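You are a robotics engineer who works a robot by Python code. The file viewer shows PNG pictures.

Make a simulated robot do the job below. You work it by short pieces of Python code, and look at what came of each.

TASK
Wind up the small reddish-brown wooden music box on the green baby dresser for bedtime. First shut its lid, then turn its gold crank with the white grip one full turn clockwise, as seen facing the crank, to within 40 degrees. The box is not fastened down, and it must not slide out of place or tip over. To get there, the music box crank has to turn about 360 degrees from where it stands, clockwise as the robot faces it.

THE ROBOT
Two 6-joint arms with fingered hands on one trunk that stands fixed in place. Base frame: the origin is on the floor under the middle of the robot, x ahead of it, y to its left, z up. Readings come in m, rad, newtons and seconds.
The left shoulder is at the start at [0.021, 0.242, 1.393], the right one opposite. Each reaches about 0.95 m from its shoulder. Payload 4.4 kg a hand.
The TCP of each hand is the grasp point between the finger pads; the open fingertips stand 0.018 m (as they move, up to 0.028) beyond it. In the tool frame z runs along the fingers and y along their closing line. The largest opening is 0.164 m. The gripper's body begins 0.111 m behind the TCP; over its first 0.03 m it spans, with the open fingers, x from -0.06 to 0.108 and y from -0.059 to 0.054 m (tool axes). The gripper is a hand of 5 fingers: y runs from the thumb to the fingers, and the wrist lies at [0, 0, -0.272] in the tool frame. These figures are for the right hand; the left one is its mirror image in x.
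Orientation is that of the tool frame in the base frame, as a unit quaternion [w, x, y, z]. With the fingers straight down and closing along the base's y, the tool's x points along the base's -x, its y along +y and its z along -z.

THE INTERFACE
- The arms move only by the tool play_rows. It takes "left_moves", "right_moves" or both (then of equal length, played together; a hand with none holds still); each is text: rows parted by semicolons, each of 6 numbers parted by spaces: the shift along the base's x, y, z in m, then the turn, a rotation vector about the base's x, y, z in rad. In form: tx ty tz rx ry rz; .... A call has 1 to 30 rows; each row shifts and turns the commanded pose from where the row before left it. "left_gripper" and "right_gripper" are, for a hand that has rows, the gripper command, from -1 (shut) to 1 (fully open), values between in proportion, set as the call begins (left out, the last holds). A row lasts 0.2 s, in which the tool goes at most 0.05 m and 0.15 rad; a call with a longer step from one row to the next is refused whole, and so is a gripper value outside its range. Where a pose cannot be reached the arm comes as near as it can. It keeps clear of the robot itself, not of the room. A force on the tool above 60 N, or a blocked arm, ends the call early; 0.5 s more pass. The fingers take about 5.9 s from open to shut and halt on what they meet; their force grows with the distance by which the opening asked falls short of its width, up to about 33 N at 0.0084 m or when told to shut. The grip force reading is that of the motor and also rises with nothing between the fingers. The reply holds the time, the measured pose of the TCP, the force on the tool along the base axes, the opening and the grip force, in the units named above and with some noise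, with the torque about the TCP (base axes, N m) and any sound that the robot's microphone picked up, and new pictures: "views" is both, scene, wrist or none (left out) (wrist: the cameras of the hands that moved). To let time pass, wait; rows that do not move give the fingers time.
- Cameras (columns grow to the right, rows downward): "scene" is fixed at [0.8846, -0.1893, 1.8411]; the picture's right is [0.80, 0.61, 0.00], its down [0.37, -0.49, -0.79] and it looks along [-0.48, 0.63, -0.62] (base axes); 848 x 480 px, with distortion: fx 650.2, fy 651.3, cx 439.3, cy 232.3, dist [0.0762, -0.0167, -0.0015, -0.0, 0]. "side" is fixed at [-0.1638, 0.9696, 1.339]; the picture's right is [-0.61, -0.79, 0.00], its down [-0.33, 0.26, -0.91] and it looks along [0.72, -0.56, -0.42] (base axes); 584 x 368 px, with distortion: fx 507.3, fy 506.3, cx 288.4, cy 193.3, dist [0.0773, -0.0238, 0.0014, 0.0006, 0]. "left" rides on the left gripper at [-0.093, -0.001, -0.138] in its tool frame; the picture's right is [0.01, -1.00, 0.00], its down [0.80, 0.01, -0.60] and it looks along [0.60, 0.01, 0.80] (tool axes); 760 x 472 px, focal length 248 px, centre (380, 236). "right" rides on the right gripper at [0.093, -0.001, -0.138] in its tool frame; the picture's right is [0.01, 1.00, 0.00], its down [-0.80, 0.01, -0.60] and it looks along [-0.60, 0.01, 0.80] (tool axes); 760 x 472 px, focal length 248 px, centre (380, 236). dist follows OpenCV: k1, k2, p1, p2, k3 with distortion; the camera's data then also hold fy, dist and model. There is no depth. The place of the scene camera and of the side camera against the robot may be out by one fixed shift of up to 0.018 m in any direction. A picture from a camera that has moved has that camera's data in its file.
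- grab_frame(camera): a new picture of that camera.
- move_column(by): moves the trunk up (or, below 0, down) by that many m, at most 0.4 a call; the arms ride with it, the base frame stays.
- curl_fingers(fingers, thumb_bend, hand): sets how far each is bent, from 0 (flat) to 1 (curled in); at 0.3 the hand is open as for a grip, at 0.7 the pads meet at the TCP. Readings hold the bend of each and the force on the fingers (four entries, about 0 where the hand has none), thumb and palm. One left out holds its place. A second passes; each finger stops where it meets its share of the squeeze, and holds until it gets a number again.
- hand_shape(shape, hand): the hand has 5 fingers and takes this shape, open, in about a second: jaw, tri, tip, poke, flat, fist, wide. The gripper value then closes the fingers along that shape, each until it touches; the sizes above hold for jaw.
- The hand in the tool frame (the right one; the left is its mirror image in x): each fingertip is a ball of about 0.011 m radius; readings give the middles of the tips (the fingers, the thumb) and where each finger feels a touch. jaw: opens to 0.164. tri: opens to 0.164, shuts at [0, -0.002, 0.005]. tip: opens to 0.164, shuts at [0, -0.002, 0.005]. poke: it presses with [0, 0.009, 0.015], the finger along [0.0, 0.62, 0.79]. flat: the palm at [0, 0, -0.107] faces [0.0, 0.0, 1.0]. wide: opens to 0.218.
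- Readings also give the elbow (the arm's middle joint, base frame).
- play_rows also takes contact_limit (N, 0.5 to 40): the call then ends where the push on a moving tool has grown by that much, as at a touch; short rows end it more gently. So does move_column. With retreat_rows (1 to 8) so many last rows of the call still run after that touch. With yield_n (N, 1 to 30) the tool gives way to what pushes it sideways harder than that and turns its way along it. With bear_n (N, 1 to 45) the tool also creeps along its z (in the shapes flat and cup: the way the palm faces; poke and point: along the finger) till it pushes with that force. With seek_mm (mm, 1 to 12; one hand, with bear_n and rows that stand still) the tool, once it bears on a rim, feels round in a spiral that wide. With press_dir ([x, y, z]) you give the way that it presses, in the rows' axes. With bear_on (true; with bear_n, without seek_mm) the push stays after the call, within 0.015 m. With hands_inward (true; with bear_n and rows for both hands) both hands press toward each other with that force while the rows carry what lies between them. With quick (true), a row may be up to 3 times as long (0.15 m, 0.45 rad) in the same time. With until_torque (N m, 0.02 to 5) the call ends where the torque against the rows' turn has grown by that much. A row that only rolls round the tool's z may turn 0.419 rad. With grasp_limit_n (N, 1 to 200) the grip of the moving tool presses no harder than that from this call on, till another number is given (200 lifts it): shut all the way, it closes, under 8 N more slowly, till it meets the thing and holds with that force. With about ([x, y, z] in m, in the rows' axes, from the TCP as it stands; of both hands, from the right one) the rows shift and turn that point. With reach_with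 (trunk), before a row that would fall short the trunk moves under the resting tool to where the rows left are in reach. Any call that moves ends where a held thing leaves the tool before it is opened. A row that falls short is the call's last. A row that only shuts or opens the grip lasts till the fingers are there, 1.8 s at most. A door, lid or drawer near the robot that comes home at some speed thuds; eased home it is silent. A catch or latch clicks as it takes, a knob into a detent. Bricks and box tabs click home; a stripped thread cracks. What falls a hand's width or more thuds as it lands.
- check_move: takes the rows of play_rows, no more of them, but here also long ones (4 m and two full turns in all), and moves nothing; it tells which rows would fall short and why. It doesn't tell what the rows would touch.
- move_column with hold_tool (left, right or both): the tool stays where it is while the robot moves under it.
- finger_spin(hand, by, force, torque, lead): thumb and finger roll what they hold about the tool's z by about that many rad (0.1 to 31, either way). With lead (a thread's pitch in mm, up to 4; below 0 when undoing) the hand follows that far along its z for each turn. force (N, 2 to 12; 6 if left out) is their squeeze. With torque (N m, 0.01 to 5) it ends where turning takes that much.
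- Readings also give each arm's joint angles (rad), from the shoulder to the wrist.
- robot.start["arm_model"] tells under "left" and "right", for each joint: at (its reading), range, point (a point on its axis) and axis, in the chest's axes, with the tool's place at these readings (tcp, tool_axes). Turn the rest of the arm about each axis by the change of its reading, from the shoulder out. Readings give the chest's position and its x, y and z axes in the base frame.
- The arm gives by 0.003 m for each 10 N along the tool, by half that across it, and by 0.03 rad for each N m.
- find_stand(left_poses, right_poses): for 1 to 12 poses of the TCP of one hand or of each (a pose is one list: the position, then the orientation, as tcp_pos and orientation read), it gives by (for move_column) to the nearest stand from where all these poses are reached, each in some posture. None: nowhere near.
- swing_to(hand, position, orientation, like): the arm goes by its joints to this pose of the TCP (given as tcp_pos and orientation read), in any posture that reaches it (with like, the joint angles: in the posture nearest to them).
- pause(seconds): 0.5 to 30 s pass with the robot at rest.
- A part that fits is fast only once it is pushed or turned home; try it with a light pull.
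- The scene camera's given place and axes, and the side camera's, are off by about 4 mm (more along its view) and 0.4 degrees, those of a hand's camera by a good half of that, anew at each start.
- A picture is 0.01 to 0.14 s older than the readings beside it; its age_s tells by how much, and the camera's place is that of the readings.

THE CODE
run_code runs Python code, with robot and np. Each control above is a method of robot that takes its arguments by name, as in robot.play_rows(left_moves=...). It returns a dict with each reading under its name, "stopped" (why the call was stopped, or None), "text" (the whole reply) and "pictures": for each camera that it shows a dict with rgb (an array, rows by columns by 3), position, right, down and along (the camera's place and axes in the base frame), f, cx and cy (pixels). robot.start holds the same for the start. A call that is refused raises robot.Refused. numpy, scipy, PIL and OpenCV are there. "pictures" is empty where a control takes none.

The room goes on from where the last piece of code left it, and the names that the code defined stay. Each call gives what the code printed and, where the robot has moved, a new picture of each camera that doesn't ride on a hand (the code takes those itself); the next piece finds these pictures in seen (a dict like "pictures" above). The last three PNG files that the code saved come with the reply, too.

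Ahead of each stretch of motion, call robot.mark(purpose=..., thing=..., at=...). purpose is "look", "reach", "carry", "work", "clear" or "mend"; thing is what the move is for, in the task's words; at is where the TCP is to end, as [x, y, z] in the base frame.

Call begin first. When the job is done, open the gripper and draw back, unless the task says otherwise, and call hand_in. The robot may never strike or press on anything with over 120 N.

Request:
begin()

```text
The code runs in /workdir/runs/start0.
clock: 0.0
left_tcp_pos: [0.3829, 0.5602, 1.1474]
left_orientation: [-0.002, 0.001, 1.0, -0.001]
left_wrist_force: [0.5, 0.1, 0.1]
left_moment: [-0.01, -0.01, 0.01]
left_grip_width: 0.1639
left_grasp_force: 0.0
left_shape: jaw
left_bend: [0.3, 0.3]
left_finger forces: [0.0, 0.0, 0.0, 0.0, 0.0, 0.0]
left_fingertips: [[-0.0426, 0.0929, 0.006], [-0.0138, 0.0926, 0.0058], [0.0144, 0.0926, 0.0065], [0.0433, 0.0929, 0.0056], [0.0003, -0.0972, 0.0024]]
left_joint angles: [-0.03, 1.705, 0.0, 1.787, -1.447, 1.51, -1.365]
left_elbow: [0.0498, 0.5938, 1.4413]
right_tcp_pos: [0.6613, -0.2416, 0.9605]
right_orientation: [-0.001, 0.0, 1.0, 0.0]
right_wrist_force: [-0.1, 0.1, -0.1]
right_moment: [-0.02, 0.0, 0.02]
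right_grip_width: 0.1634
right_grasp_force: 0.1
right_shape: jaw
right_bend: [0.3, 0.3]
right_finger forces: [0.0, 0.1, 0.0, 0.0, 0.0, 0.1]
right_fingertips: [[0.043, 0.0932, 0.0065], [0.014, 0.0926, 0.0071], [-0.0139, 0.093, 0.007], [-0.0426, 0.093, 0.0059], [-0.0001, -0.0958, 0.0043]]
right_joint angles: [0.89, 0.223, 0.0, 0.899, 0.257, -1.759, -1.459]
right_elbow: [0.3279, -0.2741, 1.2036]
trunk travel left (down, up): [-0.645, 0.097]
chest position: [0.0092, 0.0032, 1.3911]
chest axes: [[1.0, 0.0, -0.0079], [0.0, 1.0, -0.0028], [0.0079, 0.0028, 1.0]]
at 0 s; pictures: scene, side
```

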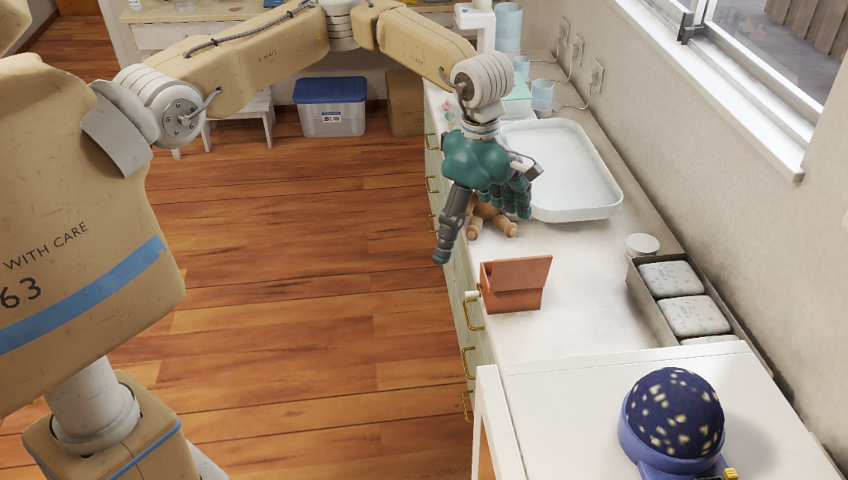

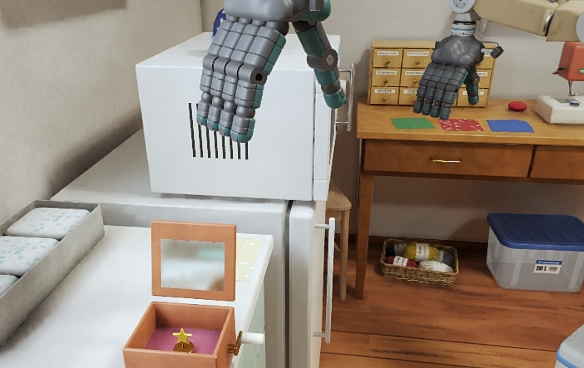

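```python
from PIL import Image
import cv2, json
print(robot.start.keys())
print(json.dumps({k:v for k,v in robot.start.items() if k not in ('pictures',)}, default=str)[:6000])
P0={}
for c in ['scene','side','left','right']:
    r=robot.grab_frame(camera=c)
    print(r.keys() if c=='scene' else '')
    p=r['pictures'][c]
    P0[c]=p
    print(c,{k:v for k,v in p.items() if k!='rgb'})
    Image.fromarray(p['rgb']).save(f'{c}0.png')
def crop(p,box,s,name):
    im=Image.fromarray(p['rgb']).crop(box); im=im.resize((im.width*s,im.height*s),Image.BICUBIC); im.save(name)
crop(P0['scene'],(440,230,580,350),7,'a.png')
crop(P0['side'],(100,200,300,368),5,'b.png')
crop(P0['left'],(0,0,760,472),2,'c.png')
```

```text
dict_keys(['stopped', 'text', 'clock', 'left_tcp_pos', 'left_orientation', 'left_wrist_force', 'left_moment', 'left_grip_width', 'left_grasp_force', 'left_shape', 'left_bend', 'left_finger forces', 'left_fingertips', 'left_joint angles', 'left_elbow', 'right_tcp_pos', 'right_orientation', 'right_wrist_force', 'right_moment', 'right_grip_width', 'right_grasp_force', 'right_shape', 'right_bend', 'right_finger forces', 'right_fingertips', 'right_joint angles', 'right_elbow', 'trunk travel left (down, up)', 'chest position', 'chest axes', 'pictures', 'arm_model'])
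{"stopped": null, "text": "clock: 0.0\nleft_tcp_pos: [0.3829, 0.5602, 1.1474]\nleft_orientation: [-0.002, 0.001, 1.0, -0.001]\nleft_wrist_force: [0.5, 0.1, 0.1]\nleft_moment: [-0.01, -0.01, 0.01]\nleft_grip_width: 0.1639\nleft_grasp_force: 0.0\nleft_shape: jaw\nleft_bend: [0.3, 0.3]\nleft_finger forces: [0.0, 0.0, 0.0, 0.0, 0.0, 0.0]\nleft_fingertips: [[-0.0426, 0.0929, 0.006], [-0.0138, 0.0926, 0.0058], [0.0144, 0.0926, 0.0065], [0.0433, 0.0929, 0.0056], [0.0003, -0.0972, 0.0024]]\nleft_joint angles: [-0.03, 1.705, 0.0, 1.787, -1.447, 1.51, -1.365]\nleft_elbow: [0.0498, 0.5938, 1.4413]\nright_tcp_pos: [0.6613, -0.2416, 0.9605]\nright_orientation: [-0.001, 0.0, 1.0, 0.0]\nright_wrist_force: [-0.1, 0.1, -0.1]\nright_moment: [-0.02, 0.0, 0.02]\nright_grip_width: 0.1634\nright_grasp_force: 0.1\nright_shape: jaw\nright_bend: [0.3, 0.3]\nright_finger forces: [0.0, 0.1, 0.0, 0.0, 0.0, 0.1]\nright_fingertips: [[0.043, 0.0932, 0.0065], [0.014, 0.0926, 0.0071], [-0.0139, 0.093, 0.007], [-0.0426, 0.093, 0.0059], [-0.0001, -0.0958, 0.0043]]\nright_joint angles: [0.89, 0.223, 0.0, 0.899, 0.257, -1.759, -1.459]\nright_elbow: [0.3279, -0.2741, 1.2036]\ntrunk travel left (down, up): [-0.645, 0.097]\nchest position: [0.0092, 0.0032, 1.3911]\nchest axes: [[1.0, 0.0, -0.0079], [0.0, 1.0, -0.0028], [0.0079, 0.0028, 1.0]]", "clock": 0.0, "left_tcp_pos": [0.3829, 0.5602, 1.1474], "left_orientation": [-0.002, 0.001, 1.0, -0.001], "left_wrist_force": [0.5, 0.1, 0.1], "left_moment": [-0.01, -0.01, 0.01], "left_grip_width": 0.1639, "left_grasp_force": 0.0, "left_shape": "jaw", "left_bend": [0.3, 0.3], "left_finger forces": [0.0, 0.0, 0.0, 0.0, 0.0, 0.0], "left_fingertips": [[-0.0426, 0.0929, 0.006], [-0.0138, 0.0926, 0.0058], [0.0144, 0.0926, 0.0065], [0.0433, 0.0929, 0.0056], [0.0003, -0.0972,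 0.0024]], "left_joint angles": [-0.03, 1.705, 0.0, 1.787, -1.447, 1.51, -1.365], "left_elbow": [0.0498, 0.5938, 1.4413], "right_tcp_pos": [0.6613, -0.2416, 0.9605], "right_orientation": [-0.001, 0.0, 1.0, 0.0], "right_wrist_force": [-0.1, 0.1, -0.1], "right_moment": [-0.02, 0.0, 0.02], "right_grip_width": 0.1634, "right_grasp_force": 0.1, "right_shape": "jaw", "right_bend": [0.3, 0.3], "right_finger forces": [0.0, 0.1, 0.0, 0.0, 0.0, 0.1], "right_fingertips": [[0.043, 0.0932, 0.0065], [0.014, 0.0926, 0.0071], [-0.0139, 0.093, 0.007], [-0.0426, 0.093, 0.0059], [-0.0001, -0.0958, 0.0043]], "right_joint angles": [0.89, 0.223, 0.0, 0.899, 0.257, -1.759, -1.459], "right_elbow": [0.3279, -0.2741, 1.2036], "trunk travel left (down, up)": [-0.645, 0.097], "chest position": [0.0092, 0.0032, 1.3911], "chest axes": [[1.0, 0.0, -0.0079], [0.0, 1.0, -0.0028], [0.0079, 0.0028, 1.0]], "arm_model": {"left": {"at": [-0.02985, 1.70466, 0.0, 1.78704, -1.44775, 1.51006, -1.36502], "range": [[-1.15192, 2.96706], [-0.40143, 2.56563], [0.0, 0.0], [0.03491, 2.51327], [-2.86234, 2.86234], [-2.00713, 2.00713], [-3.00197, 3.00197]], "point": [[0.0117, 0.1665, 0.0016], [0.011, 0.2385, 0.0018], [0.0104, 0.3436, 0.0163], [0.0398, 0.5891, 0.0493], [0.1484, 0.5977, 0.0479], [0.3654, 0.5524, 0.0365], [0.366, 0.5526, -0.0185]], "axis": [[0.0018, -0.9545, -0.2982], [0.9997, 0.0089, -0.0225], [0.0, 0.0, 0.0], [-0.0235, 0.1361, -0.9904], [-0.9777, 0.2038, 0.0512], [0.2044, 0.9789, 0.0056], [-0.0104, -0.0036, 0.9999]], "slides": [false, false, false, false, false, false, false], "tcp": [0.3682, 0.5534, -0.2354], "tool_axes": [[-0.9999, 0.0, -0.0104], [0.0, 1.0, 0.0036], [0.0104, 0.0036, -0.9999]]}, "right": {"at": [0.89064, 0.22393, 0.0, 0.89919, 0.25691, -1.76016, -1.4591], "range": [[-1.15192, 2.96706], [-0.40143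, 2.56563], [0.0, 0.0], [0.03491, 2.51327], [-2.86234, 2.86234], [-2.00713, 2.00713], [-3.00197, 3.00197]], "point": [[0.0117, -0.1743, 0.0006], [0.0282, -0.244, 0.0081], [0.1108, -0.2557, -0.0574], [0.3229, -0.2762, -0.1871], [0.4314, -0.2719, -0.1953], [0.6474, -0.2476, -0.1507], [0.6481, -0.2474, -0.2057]], "axis": [[-0.0017, -0.9562, 0.2929], [-0.6244, -0.2277, -0.7472], [0.0, 0.0, 0.0], [0.0576, -0.9674, 0.2467], [0.9735, 0.1092, 0.2009], [0.1119, -0.9937, -0.0023], [0.0127, 0.0037, -0.9999]], "slides": [false, false, false, false, false, false, false], "tcp": [0.6509, -0.2466, -0.4227], "tool_axes": [[-0.9999, -0.0005, -0.0127], [-0.0005, 1.0, 0.0037], [0.0127, 0.0037, -0.9999]]}}}
dict_keys(['stopped', 'text', 'taken', 'pictures'])
scene {'position': array([ 0.8846, -0.1893,  1.8411]), 'right': array([0.7959, 0.6055, 0.    ]), 'down': array([ 0.3731, -0.4904, -0.7876]), 'along': array([-0.4769,  0.6268, -0.6162]), 'f': 650.2, 'cx': 439.3, 'cy': 232.3, 'fy': 651.3, 'dist': array([ 0.0762, -0.0167, -0.0015, -0.    ,  0.    ]), 'model': 'radial', 'age_s': 0.114}

side {'position': array([-0.1638,  0.9696,  1.339 ]), 'right': array([-0.6136, -0.7896,  0.    ]), 'down': array([-0.3328,  0.2587, -0.9068]), 'along': array([ 0.716 , -0.5565, -0.4215]), 'f': 507.3, 'cx': 288.4, 'cy': 193.3, 'fy': 506.3, 'dist': array([ 0.0773, -0.0238,  0.0014,  0.0006,  0.    ]), 'model': 'radial', 'age_s': 0.107}

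left {'position': array([0.4766, 0.5582, 1.2842]), 'right': array([-0.0125, -0.9999,  0.0027]), 'down': array([-0.7987,  0.0116,  0.6017]), 'along': array([-0.6016,  0.0054, -0.7988]), 'f': 247.6, 'cx': 380.0, 'cy': 236.0, 'age_s': 0.127}

right {'position': array([ 0.568 , -0.2414,  1.0992]), 'right': array([-0.0124,  0.9999, -0.0014]), 'down': array([0.8018, 0.0108, 0.5975]), 'along': array([ 0.5975,  0.0063, -0.8018]), 'f': 247.6, 'cx': 380.0, 'cy': 236.0, 'age_s': 0.101}
at 0 s; pictures: a.png, b.png, c.png
```

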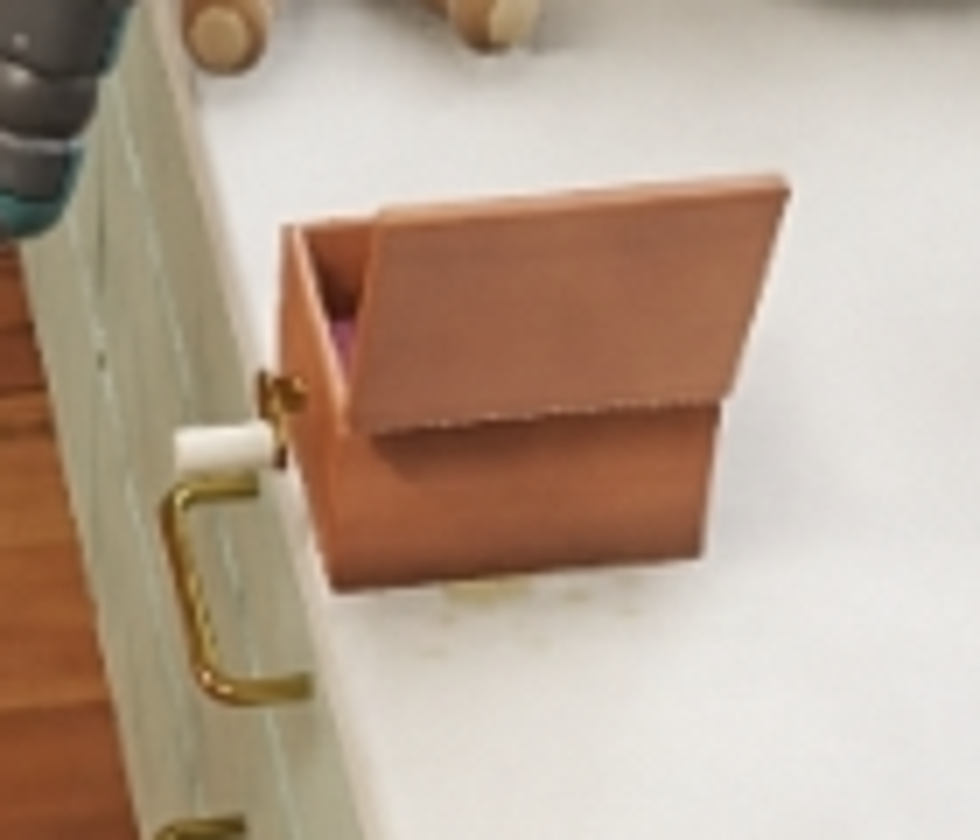

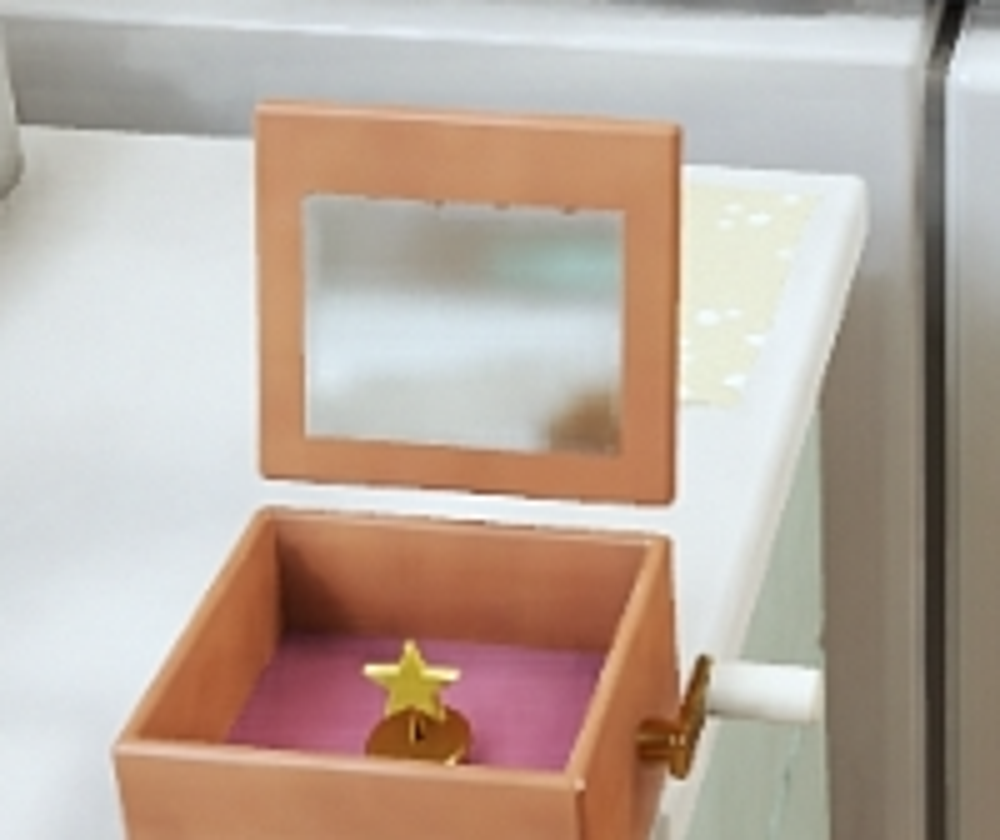

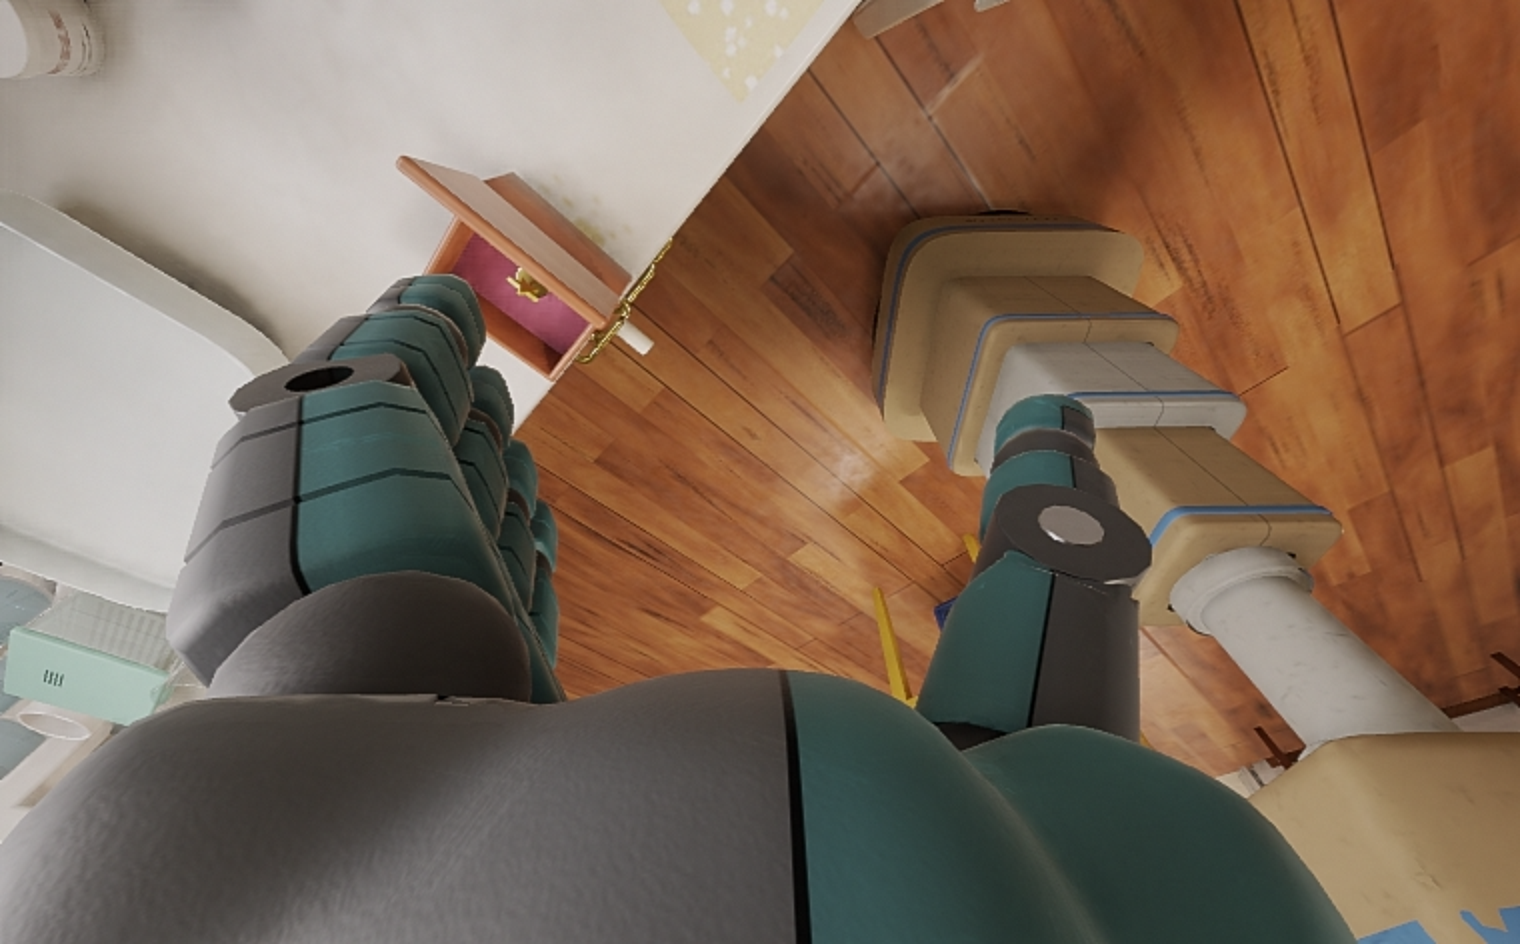

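```python
crop(P0['left'],(180,60,350,210),7,'a.png')
crop(P0['right'],(0,0,760,472),2,'b.png')
crop(P0['scene'],(0,0,848,480),2,'c.png')
```

```text
at 0 s; pictures: a.png, b.png, c.png
```

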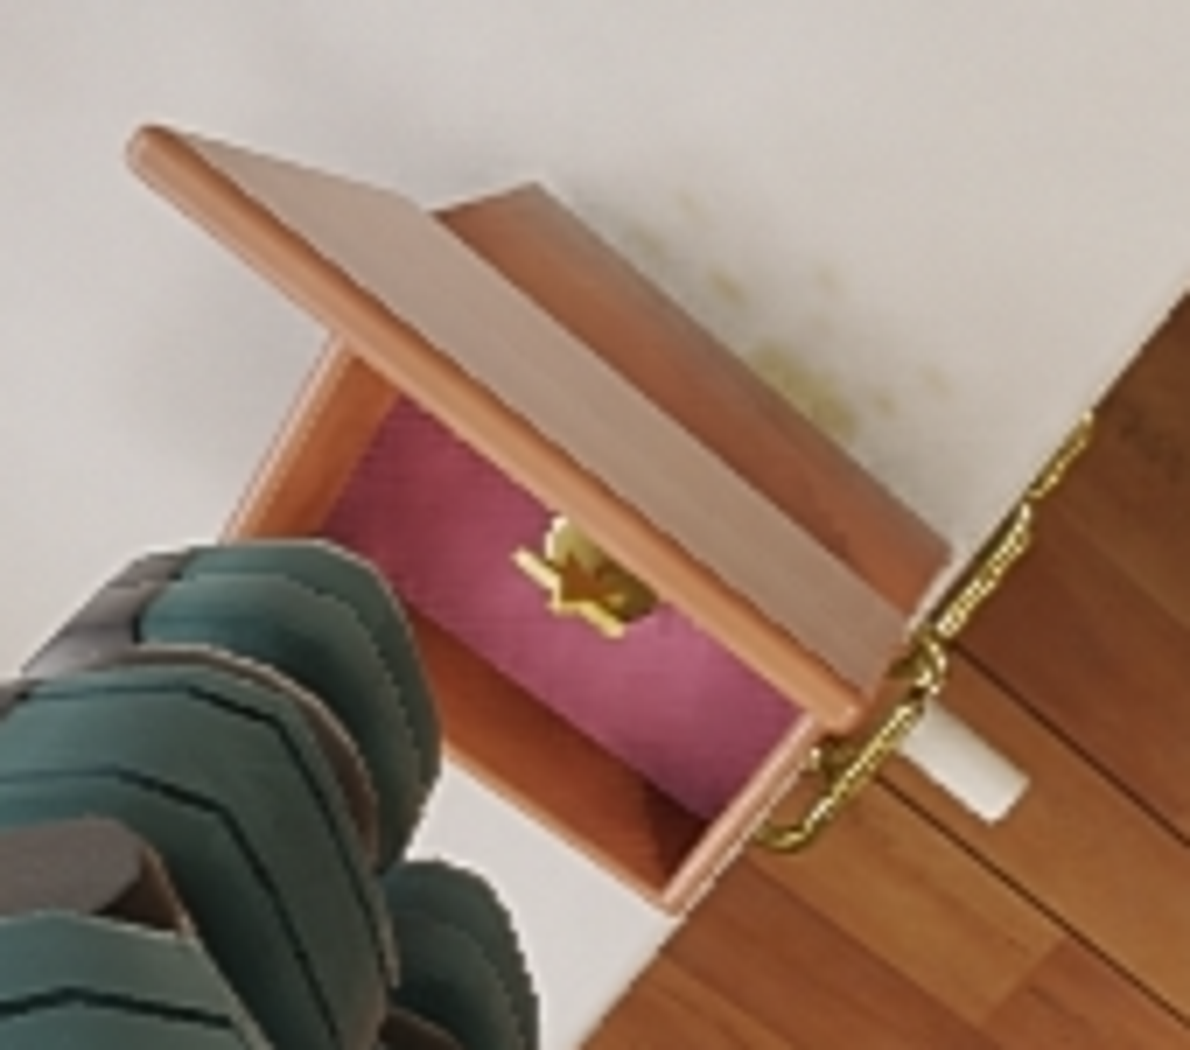

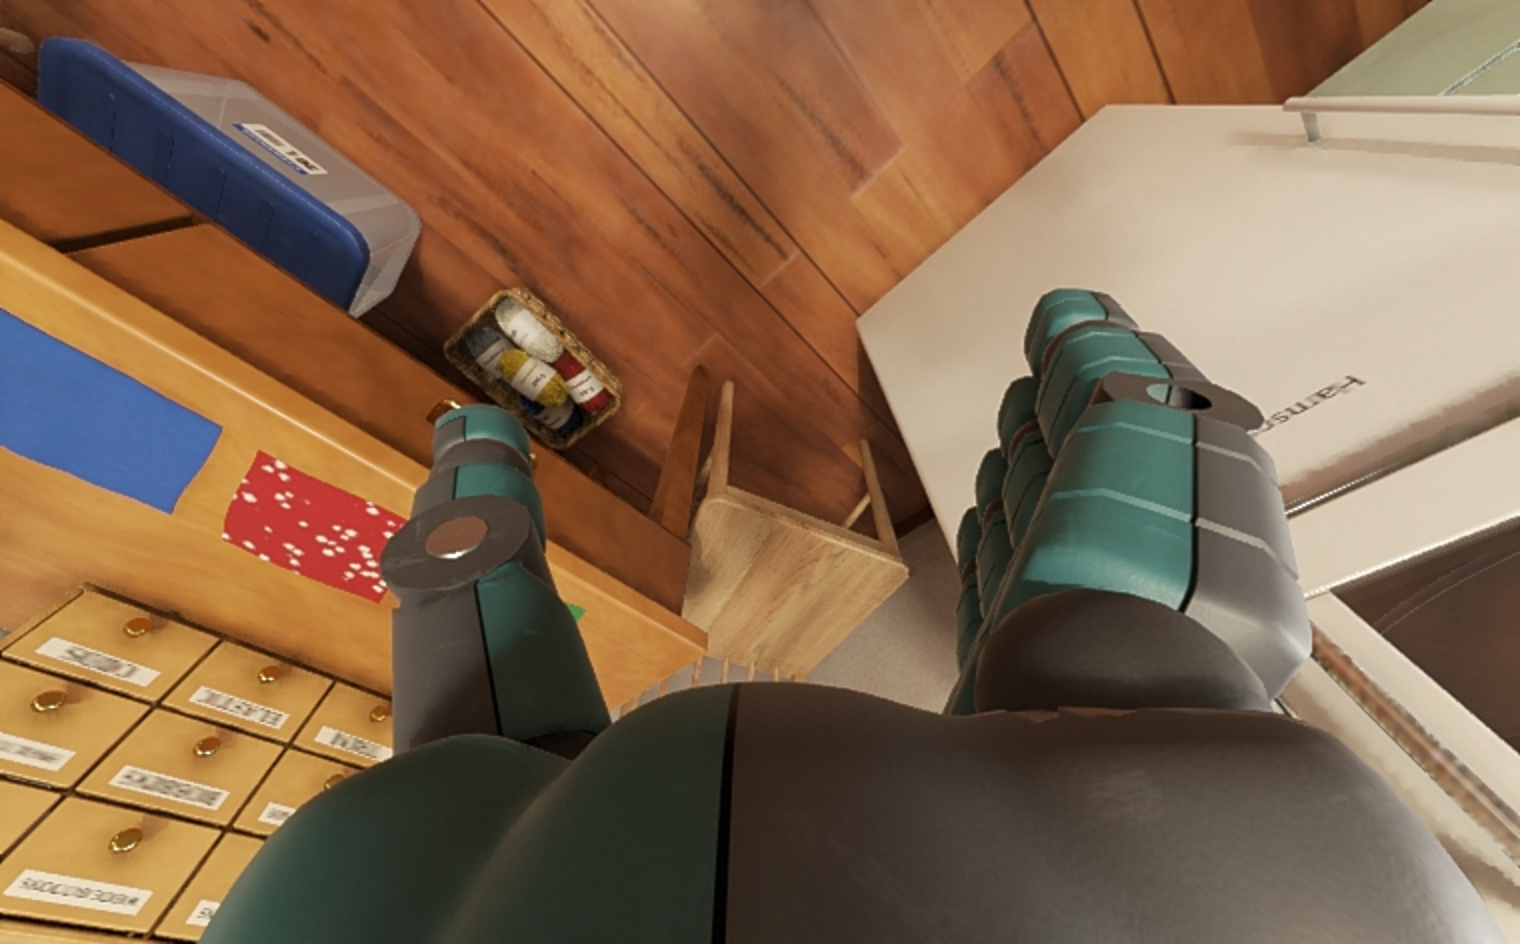

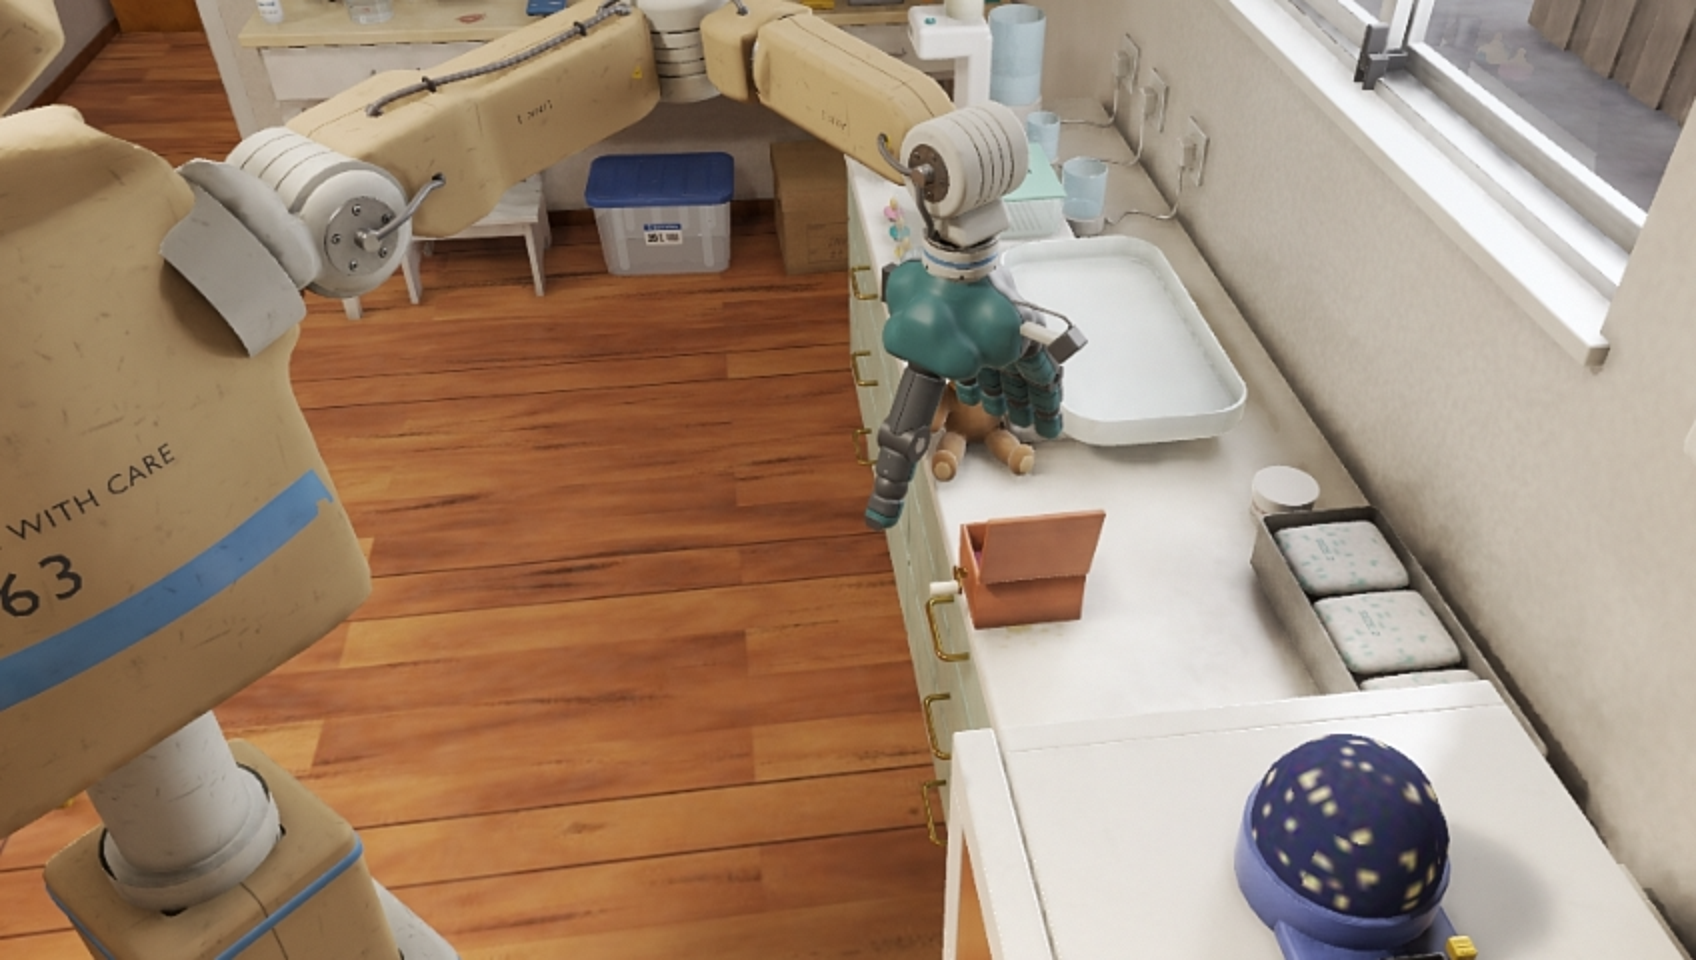

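```python
from scipy.spatial.transform import Rotation as Rot
from scipy.optimize import least_squares
np.set_printoptions(precision=4,suppress=True,linewidth=160)
def K(p): return np.array([[p['f'],0,p['cx']],[0,p.get('fy',p['f']),p['cy']],[0,0,1.]])
def D(p): return np.array(p.get('dist',np.zeros(5)),float)
def Rm(p): return np.array([p['right'],p['down'],p['along']],float)
def ray(p,uv):
    x=cv2.undistortPoints(np.array([[uv]],float),K(p),D(p))[0,0]
    d=Rm(p).T@np.array([x[0],x[1],1]); return np.array(p['position']),d/np.linalg.norm(d)
def proj(p,X):
    X=np.atleast_2d(X).astype(float); c=(X-p['position'])@Rm(p).T
    return cv2.projectPoints(c,np.zeros(3),np.zeros(3),K(p),D(p))[0][:,0]
def tri(obs):
    A=np.zeros((3,3));b=np.zeros(3)
    for p,uv in obs:
        o,d=ray(p,uv);M=np.eye(3)-np.outer(d,d);A+=M;b+=M@o
    X=np.linalg.solve(A,b)
    return X,[np.round(proj(p,X)[0]-uv,1) for p,uv in obs]
def onz(p,uv,z):
    o,d=ray(p,uv);return o+d*(z-o[2])/d[2]
sc=lambda x,y:(P0['scene'],np.array([440+x/7-.5,230+y/7-.5]))
sd=lambda x,y:(P0['side'],np.array([100+x/5-.5,200+y/5-.5]))
lf=lambda x,y:(P0['left'],np.array([180+x/7-.5,60+y/7-.5]))
pts={'lidtop_near':[sc(381,212),sd(679,124),lf(850,715)],
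'lidtop_far':[sc(787,180),sd(258,103),lf(140,140)],
'bot_hinge_near':[sc(333,592),lf(950,550)],
'bot_hinge_far':[sc(703,556),lf(535,182)],
'top_front_near':[sc(283,227),sd(580,783),lf(675,913)],
'grip_end':[sc(176,450),sd(820,695),lf(1012,802)],
'grip_base':[sc(272,445),sd(712,688),lf(915,728)],
'hub':[sc(265,392),sd(682,745)],
'shaftwall':[sc(300,390),sd(645,740)],
'lidbot_near':[sc(350,430),sd(673,503)],
'lidbot_far':[sc(730,398),sd(262,477)],
}
T={}
for k,o in pts.items():
    X,e=tri(o);T[k]=X;print(k,X,e)
```

```text
lidtop_near [0.3747 0.6504 1.0049] [array([-2.7,  1.2]), array([-3.4, -1.4]), array([-0.6, -0.1])]
lidtop_far [0.4578 0.7339 1.0032] [array([-2.6,  1.2]), array([-1.5, -0.8]), array([-3.8, -2.5])]
bot_hinge_near [0.3548 0.6747 0.8271] [array([-1.2, -0.4]), array([-0.8, -1.5])]
bot_hinge_far [0.4368 0.7573 0.8255] [array([-2. ,  0.2]), array([-2.4, -2.5])]
top_front_near [0.283  0.7428 0.889 ] [array([-2.5,  0.9]), array([-3.6, -1.3]), array([-0.6, -0.2])]
grip_end [0.2991 0.6607 0.862 ] [array([-3.,  1.]), array([-4.2, -1.4]), array([-0.6,  0.1])]
grip_base [0.32   0.682  0.8612] [array([-3.2,  0.7]), array([-3.9, -1.2]), array([-0.6, -0.7])]
hub [0.3059 0.701  0.8615] [array([-2.5,  0.8]), array([-4.1, -1.1])]
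shaftwall [0.3141 0.708  0.8615] [array([-2.7,  0.9]), array([-4.4, -1.3])]
lidbot_near [0.3566 0.6703 0.8965] [array([-2.7,  0.9]), array([-4. , -1.2])]
lidbot_far [0.4411 0.7545 0.8951] [array([-1.8,  0.9]), array([-2.7, -1.1])]
at 0 s; pictures: none, as the robot has not moved
```

```python
from PIL import ImageDraw
def RQ(q): return Rot.from_quat([q[1],q[2],q[3],q[0]])
def Q(R):
    if isinstance(R,np.ndarray): R=Rot.from_matrix(R)
    x=R.as_quat();return [float(x[3]),float(x[0]),float(x[1]),float(x[2])]
def tips(r,h): return np.array(r[h+'_tcp_pos'])+RQ(r[h+'_orientation']).apply(np.array(r[h+'_fingertips']))
def over(p,box,s,name,X=None,rad=None,lines=None):
    im=Image.fromarray(p['rgb']).crop(box); im=im.resize((im.width*s,im.height*s),Image.BICUBIC)
    d=ImageDraw.Draw(im)
    f=lambda uv:(uv+.5-np.array(box[:2]))*s
    if X is not None:
        for x,uv in zip(np.atleast_2d(X),proj(p,X)):
            u,v=f(uv);r_=2 if rad is None else rad*p['f']/((x-p['position'])@p['along'])*s
            d.ellipse([u-r_,v-r_,u+r_,v+r_],outline=(255,0,0))
    for L in (lines or []):
        d.line([tuple(f(uv)) for uv in proj(p,np.array(L))],fill=(0,0,255))
    if name: im.save(name)
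    return im
S=robot.start
X=np.vstack([tips(S,'left'),tips(S,'right')])
over(P0['scene'],(410,160,560,280),7,'a.png',X,.011)
over(P0['side'],(180,40,370,160),6,'b.png',X,.011)
over(P0['side'],(400,60,500,130),10,'c.png',X,.011)
```

```text
at 0 s; pictures: a.png, b.png, c.png
```

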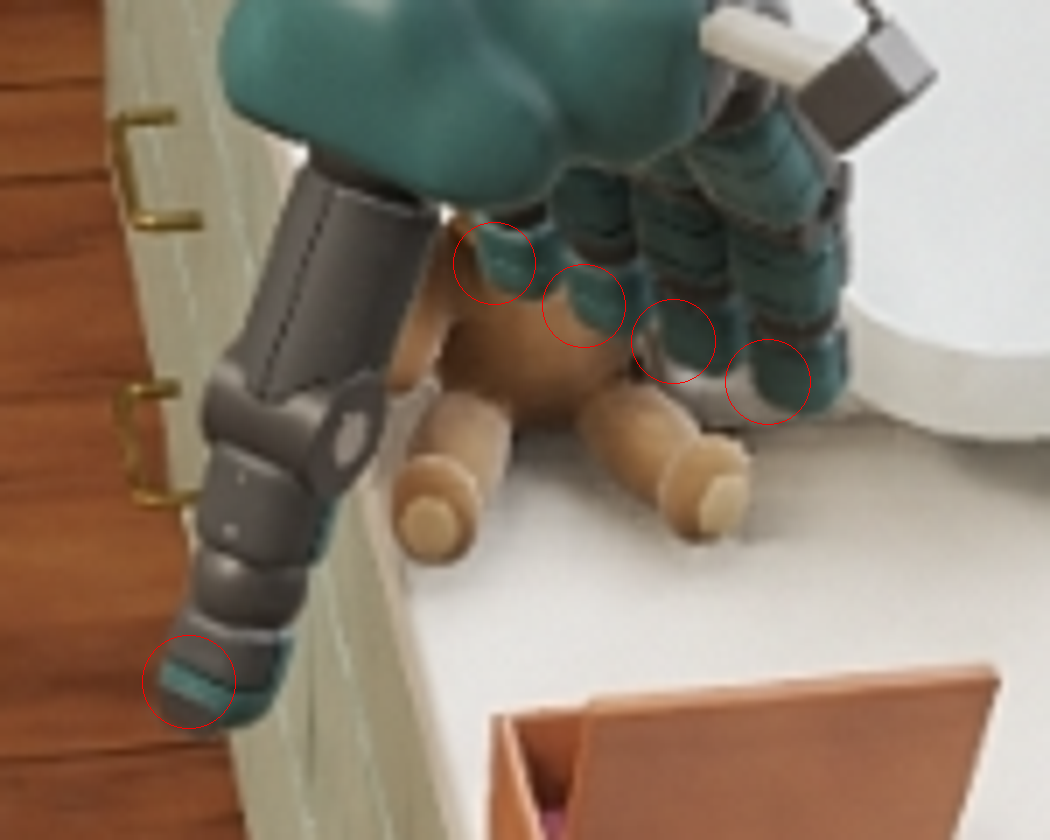

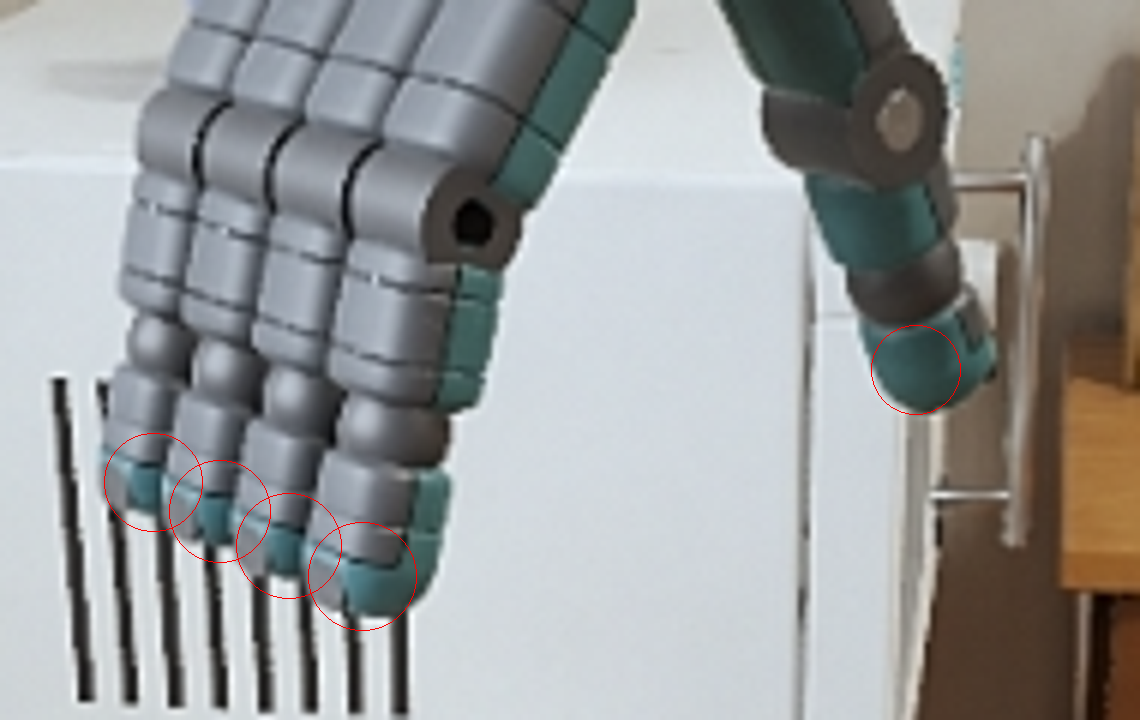

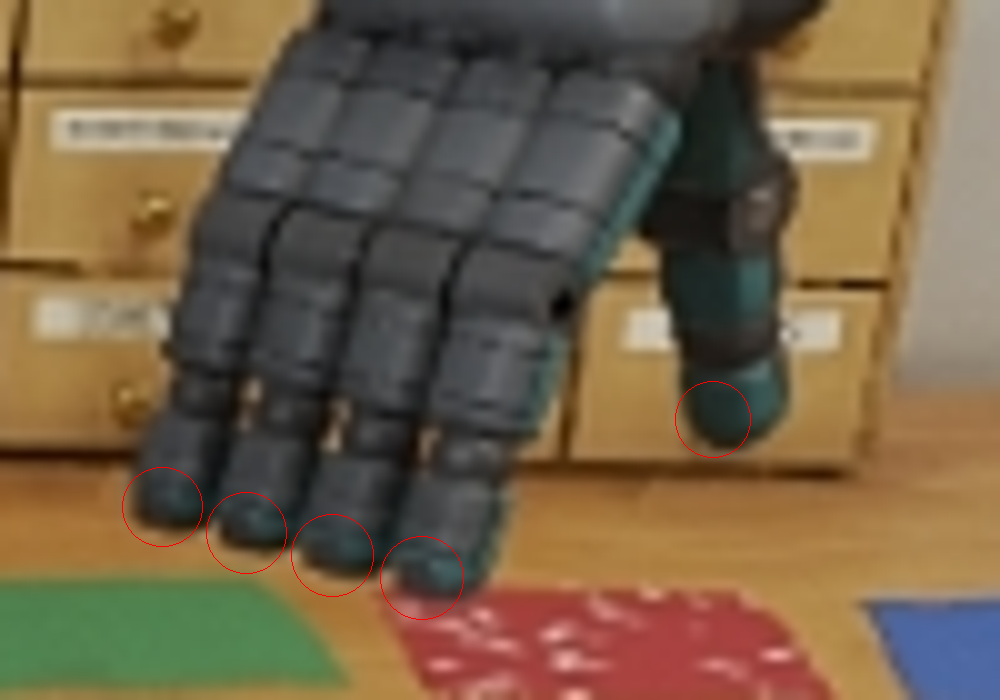

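```python
def avg(c,n=6):
    ps=[robot.grab_frame(camera=c)['pictures'][c] for _ in range(n)]
    p=dict(ps[0]);p['rgb']=np.clip(np.mean([q['rgb'].astype(float) for q in ps],0)+.5,0,255).astype(np.uint8)
    for k in ['position','right','down','along']: p[k]=np.mean([q[k] for q in ps],0)
    return p
A0={c:avg(c) for c in ['scene','side','left']}
print({k:v for k,v in A0['left'].items() if k!='rgb'})
crop(A0['scene'],(455,268,505,320),20,'a.png')
crop(A0['side'],(218,318,278,368),20,'b.png')
crop(A0['left'],(280,135,335,190),20,'c.png')
def frame(z,y):
    z=np.array(z,float);z/=np.linalg.norm(z);y=np.array(y,float);y-=z*(y@z);y/=np.linalg.norm(y)
    return np.column_stack([np.cross(y,z),y,z])
u=np.array([.71,.704,0]);v=np.array([.704,-.71,0]);ez=np.array([0,0,1.])
g=[0.305,0.667,0.861]
for z in [(0.3,0.9,-0.1),(0.1,1,0),(0.7,0.7,0),(-.2,1,-.2)]:
    for y in [ez,-ez,v,-v]:
        r=robot.find_stand(right_poses=[g+Q(frame(z,y))]); print('R',z,y,r['text'][:120])
for z in [u,u-.5*ez,u-ez,-ez+.01*u]:
    for y in [ez,-ez,v,-v]:
        r=robot.find_stand(left_poses=[g+Q(frame(z,y))]); print('L',z,y,r['text'][:120])
```

```text
{'position': array([0.4766, 0.5582, 1.2842]), 'right': array([-0.0125, -0.9999,  0.0027]), 'down': array([-0.7987,  0.0116,  0.6017]), 'along': array([-0.6016,  0.0054, -0.7988]), 'f': 247.6, 'cx': 380.0, 'cy': 236.0, 'age_s': 0.127}
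R (0.3, 0.9, -0.1) [0. 0. 1.] by: None
R (0.3, 0.9, -0.1) [-0. -0. -1.] by: None
R (0.3, 0.9, -0.1) [ 0.704 -0.71   0.   ] by: None
R (0.3, 0.9, -0.1) [-0.704  0.71  -0.   ] by: None
R (0.1, 1, 0) [0. 0. 1.] by: None
R (0.1, 1, 0) [-0. -0. -1.] by: None
R (0.1, 1, 0) [ 0.704 -0.71   0.   ] by: None
R (0.1, 1, 0) [-0.704  0.71  -0.   ] by: None
R (0.7, 0.7, 0) [0. 0. 1.] by: None
R (0.7, 0.7, 0) [-0. -0. -1.] by: None
R (0.7, 0.7, 0) [ 0.704 -0.71   0.   ] by: None
R (0.7, 0.7, 0) [-0.704  0.71  -0.   ] by: None
R (-0.2, 1, -0.2) [0. 0. 1.] by: None
R (-0.2, 1, -0.2) [-0. -0. -1.] by: None
R (-0.2, 1, -0.2) [ 0.704 -0.71   0.   ] by: None
R (-0.2, 1, -0.2) [-0.704  0.71  -0.   ] by: None
L [0.71  0.704 0.   ] [0. 0. 1.] by: -0.1
L [0.71  0.704 0.   ] [-0. -0. -1.] by: -0.1
L [0.71  0.704 0.   ] [ 0.704 -0.71   0.   ] by: -0.1
L [0.71  0.704 0.   ] [-0.704  0.71  -0.   ] by: -0.1
L [ 0.71   0.704 -0.5  ] [0. 0. 1.] by: 0.0
L [ 0.71   0.704 -0.5  ] [-0. -0. -1.] by: 0.0
L [ 0.71   0.704 -0.5  ] [ 0.704 -0.71   0.   ] by: 0.0
L [ 0.71   0.704 -0.5  ] [-0.704  0.71  -0.   ] by: 0.0
L [ 0.71   0.704 -1.   ] [0. 0. 1.] by: 0.0
L [ 0.71   0.704 -1.   ] [-0. -0. -1.] by: 0.0
L [ 0.71   0.704 -1.   ] [ 0.704 -0.71   0.   ] by: 0.0
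L [ 0.71   0.704 -1.   ] [-0.704  0.71  -0.   ] by: 0.0
L [ 0.0071  0.007  -1.    ] [0. 0. 1.] by: -0.1
L [ 0.0071  0.007  -1.    ] [-0. -0. -1.] by: -0.1
L [ 0.0071  0.007  -1.    ] [ 0.704 -0.71   0.   ] by: -0.1
L [ 0.0071  0.007  -1.    ] [-0.704  0.71  -0.   ] by: -0.1
at 0 s; pictures: scene, side, a.png, b.png, c.png
```

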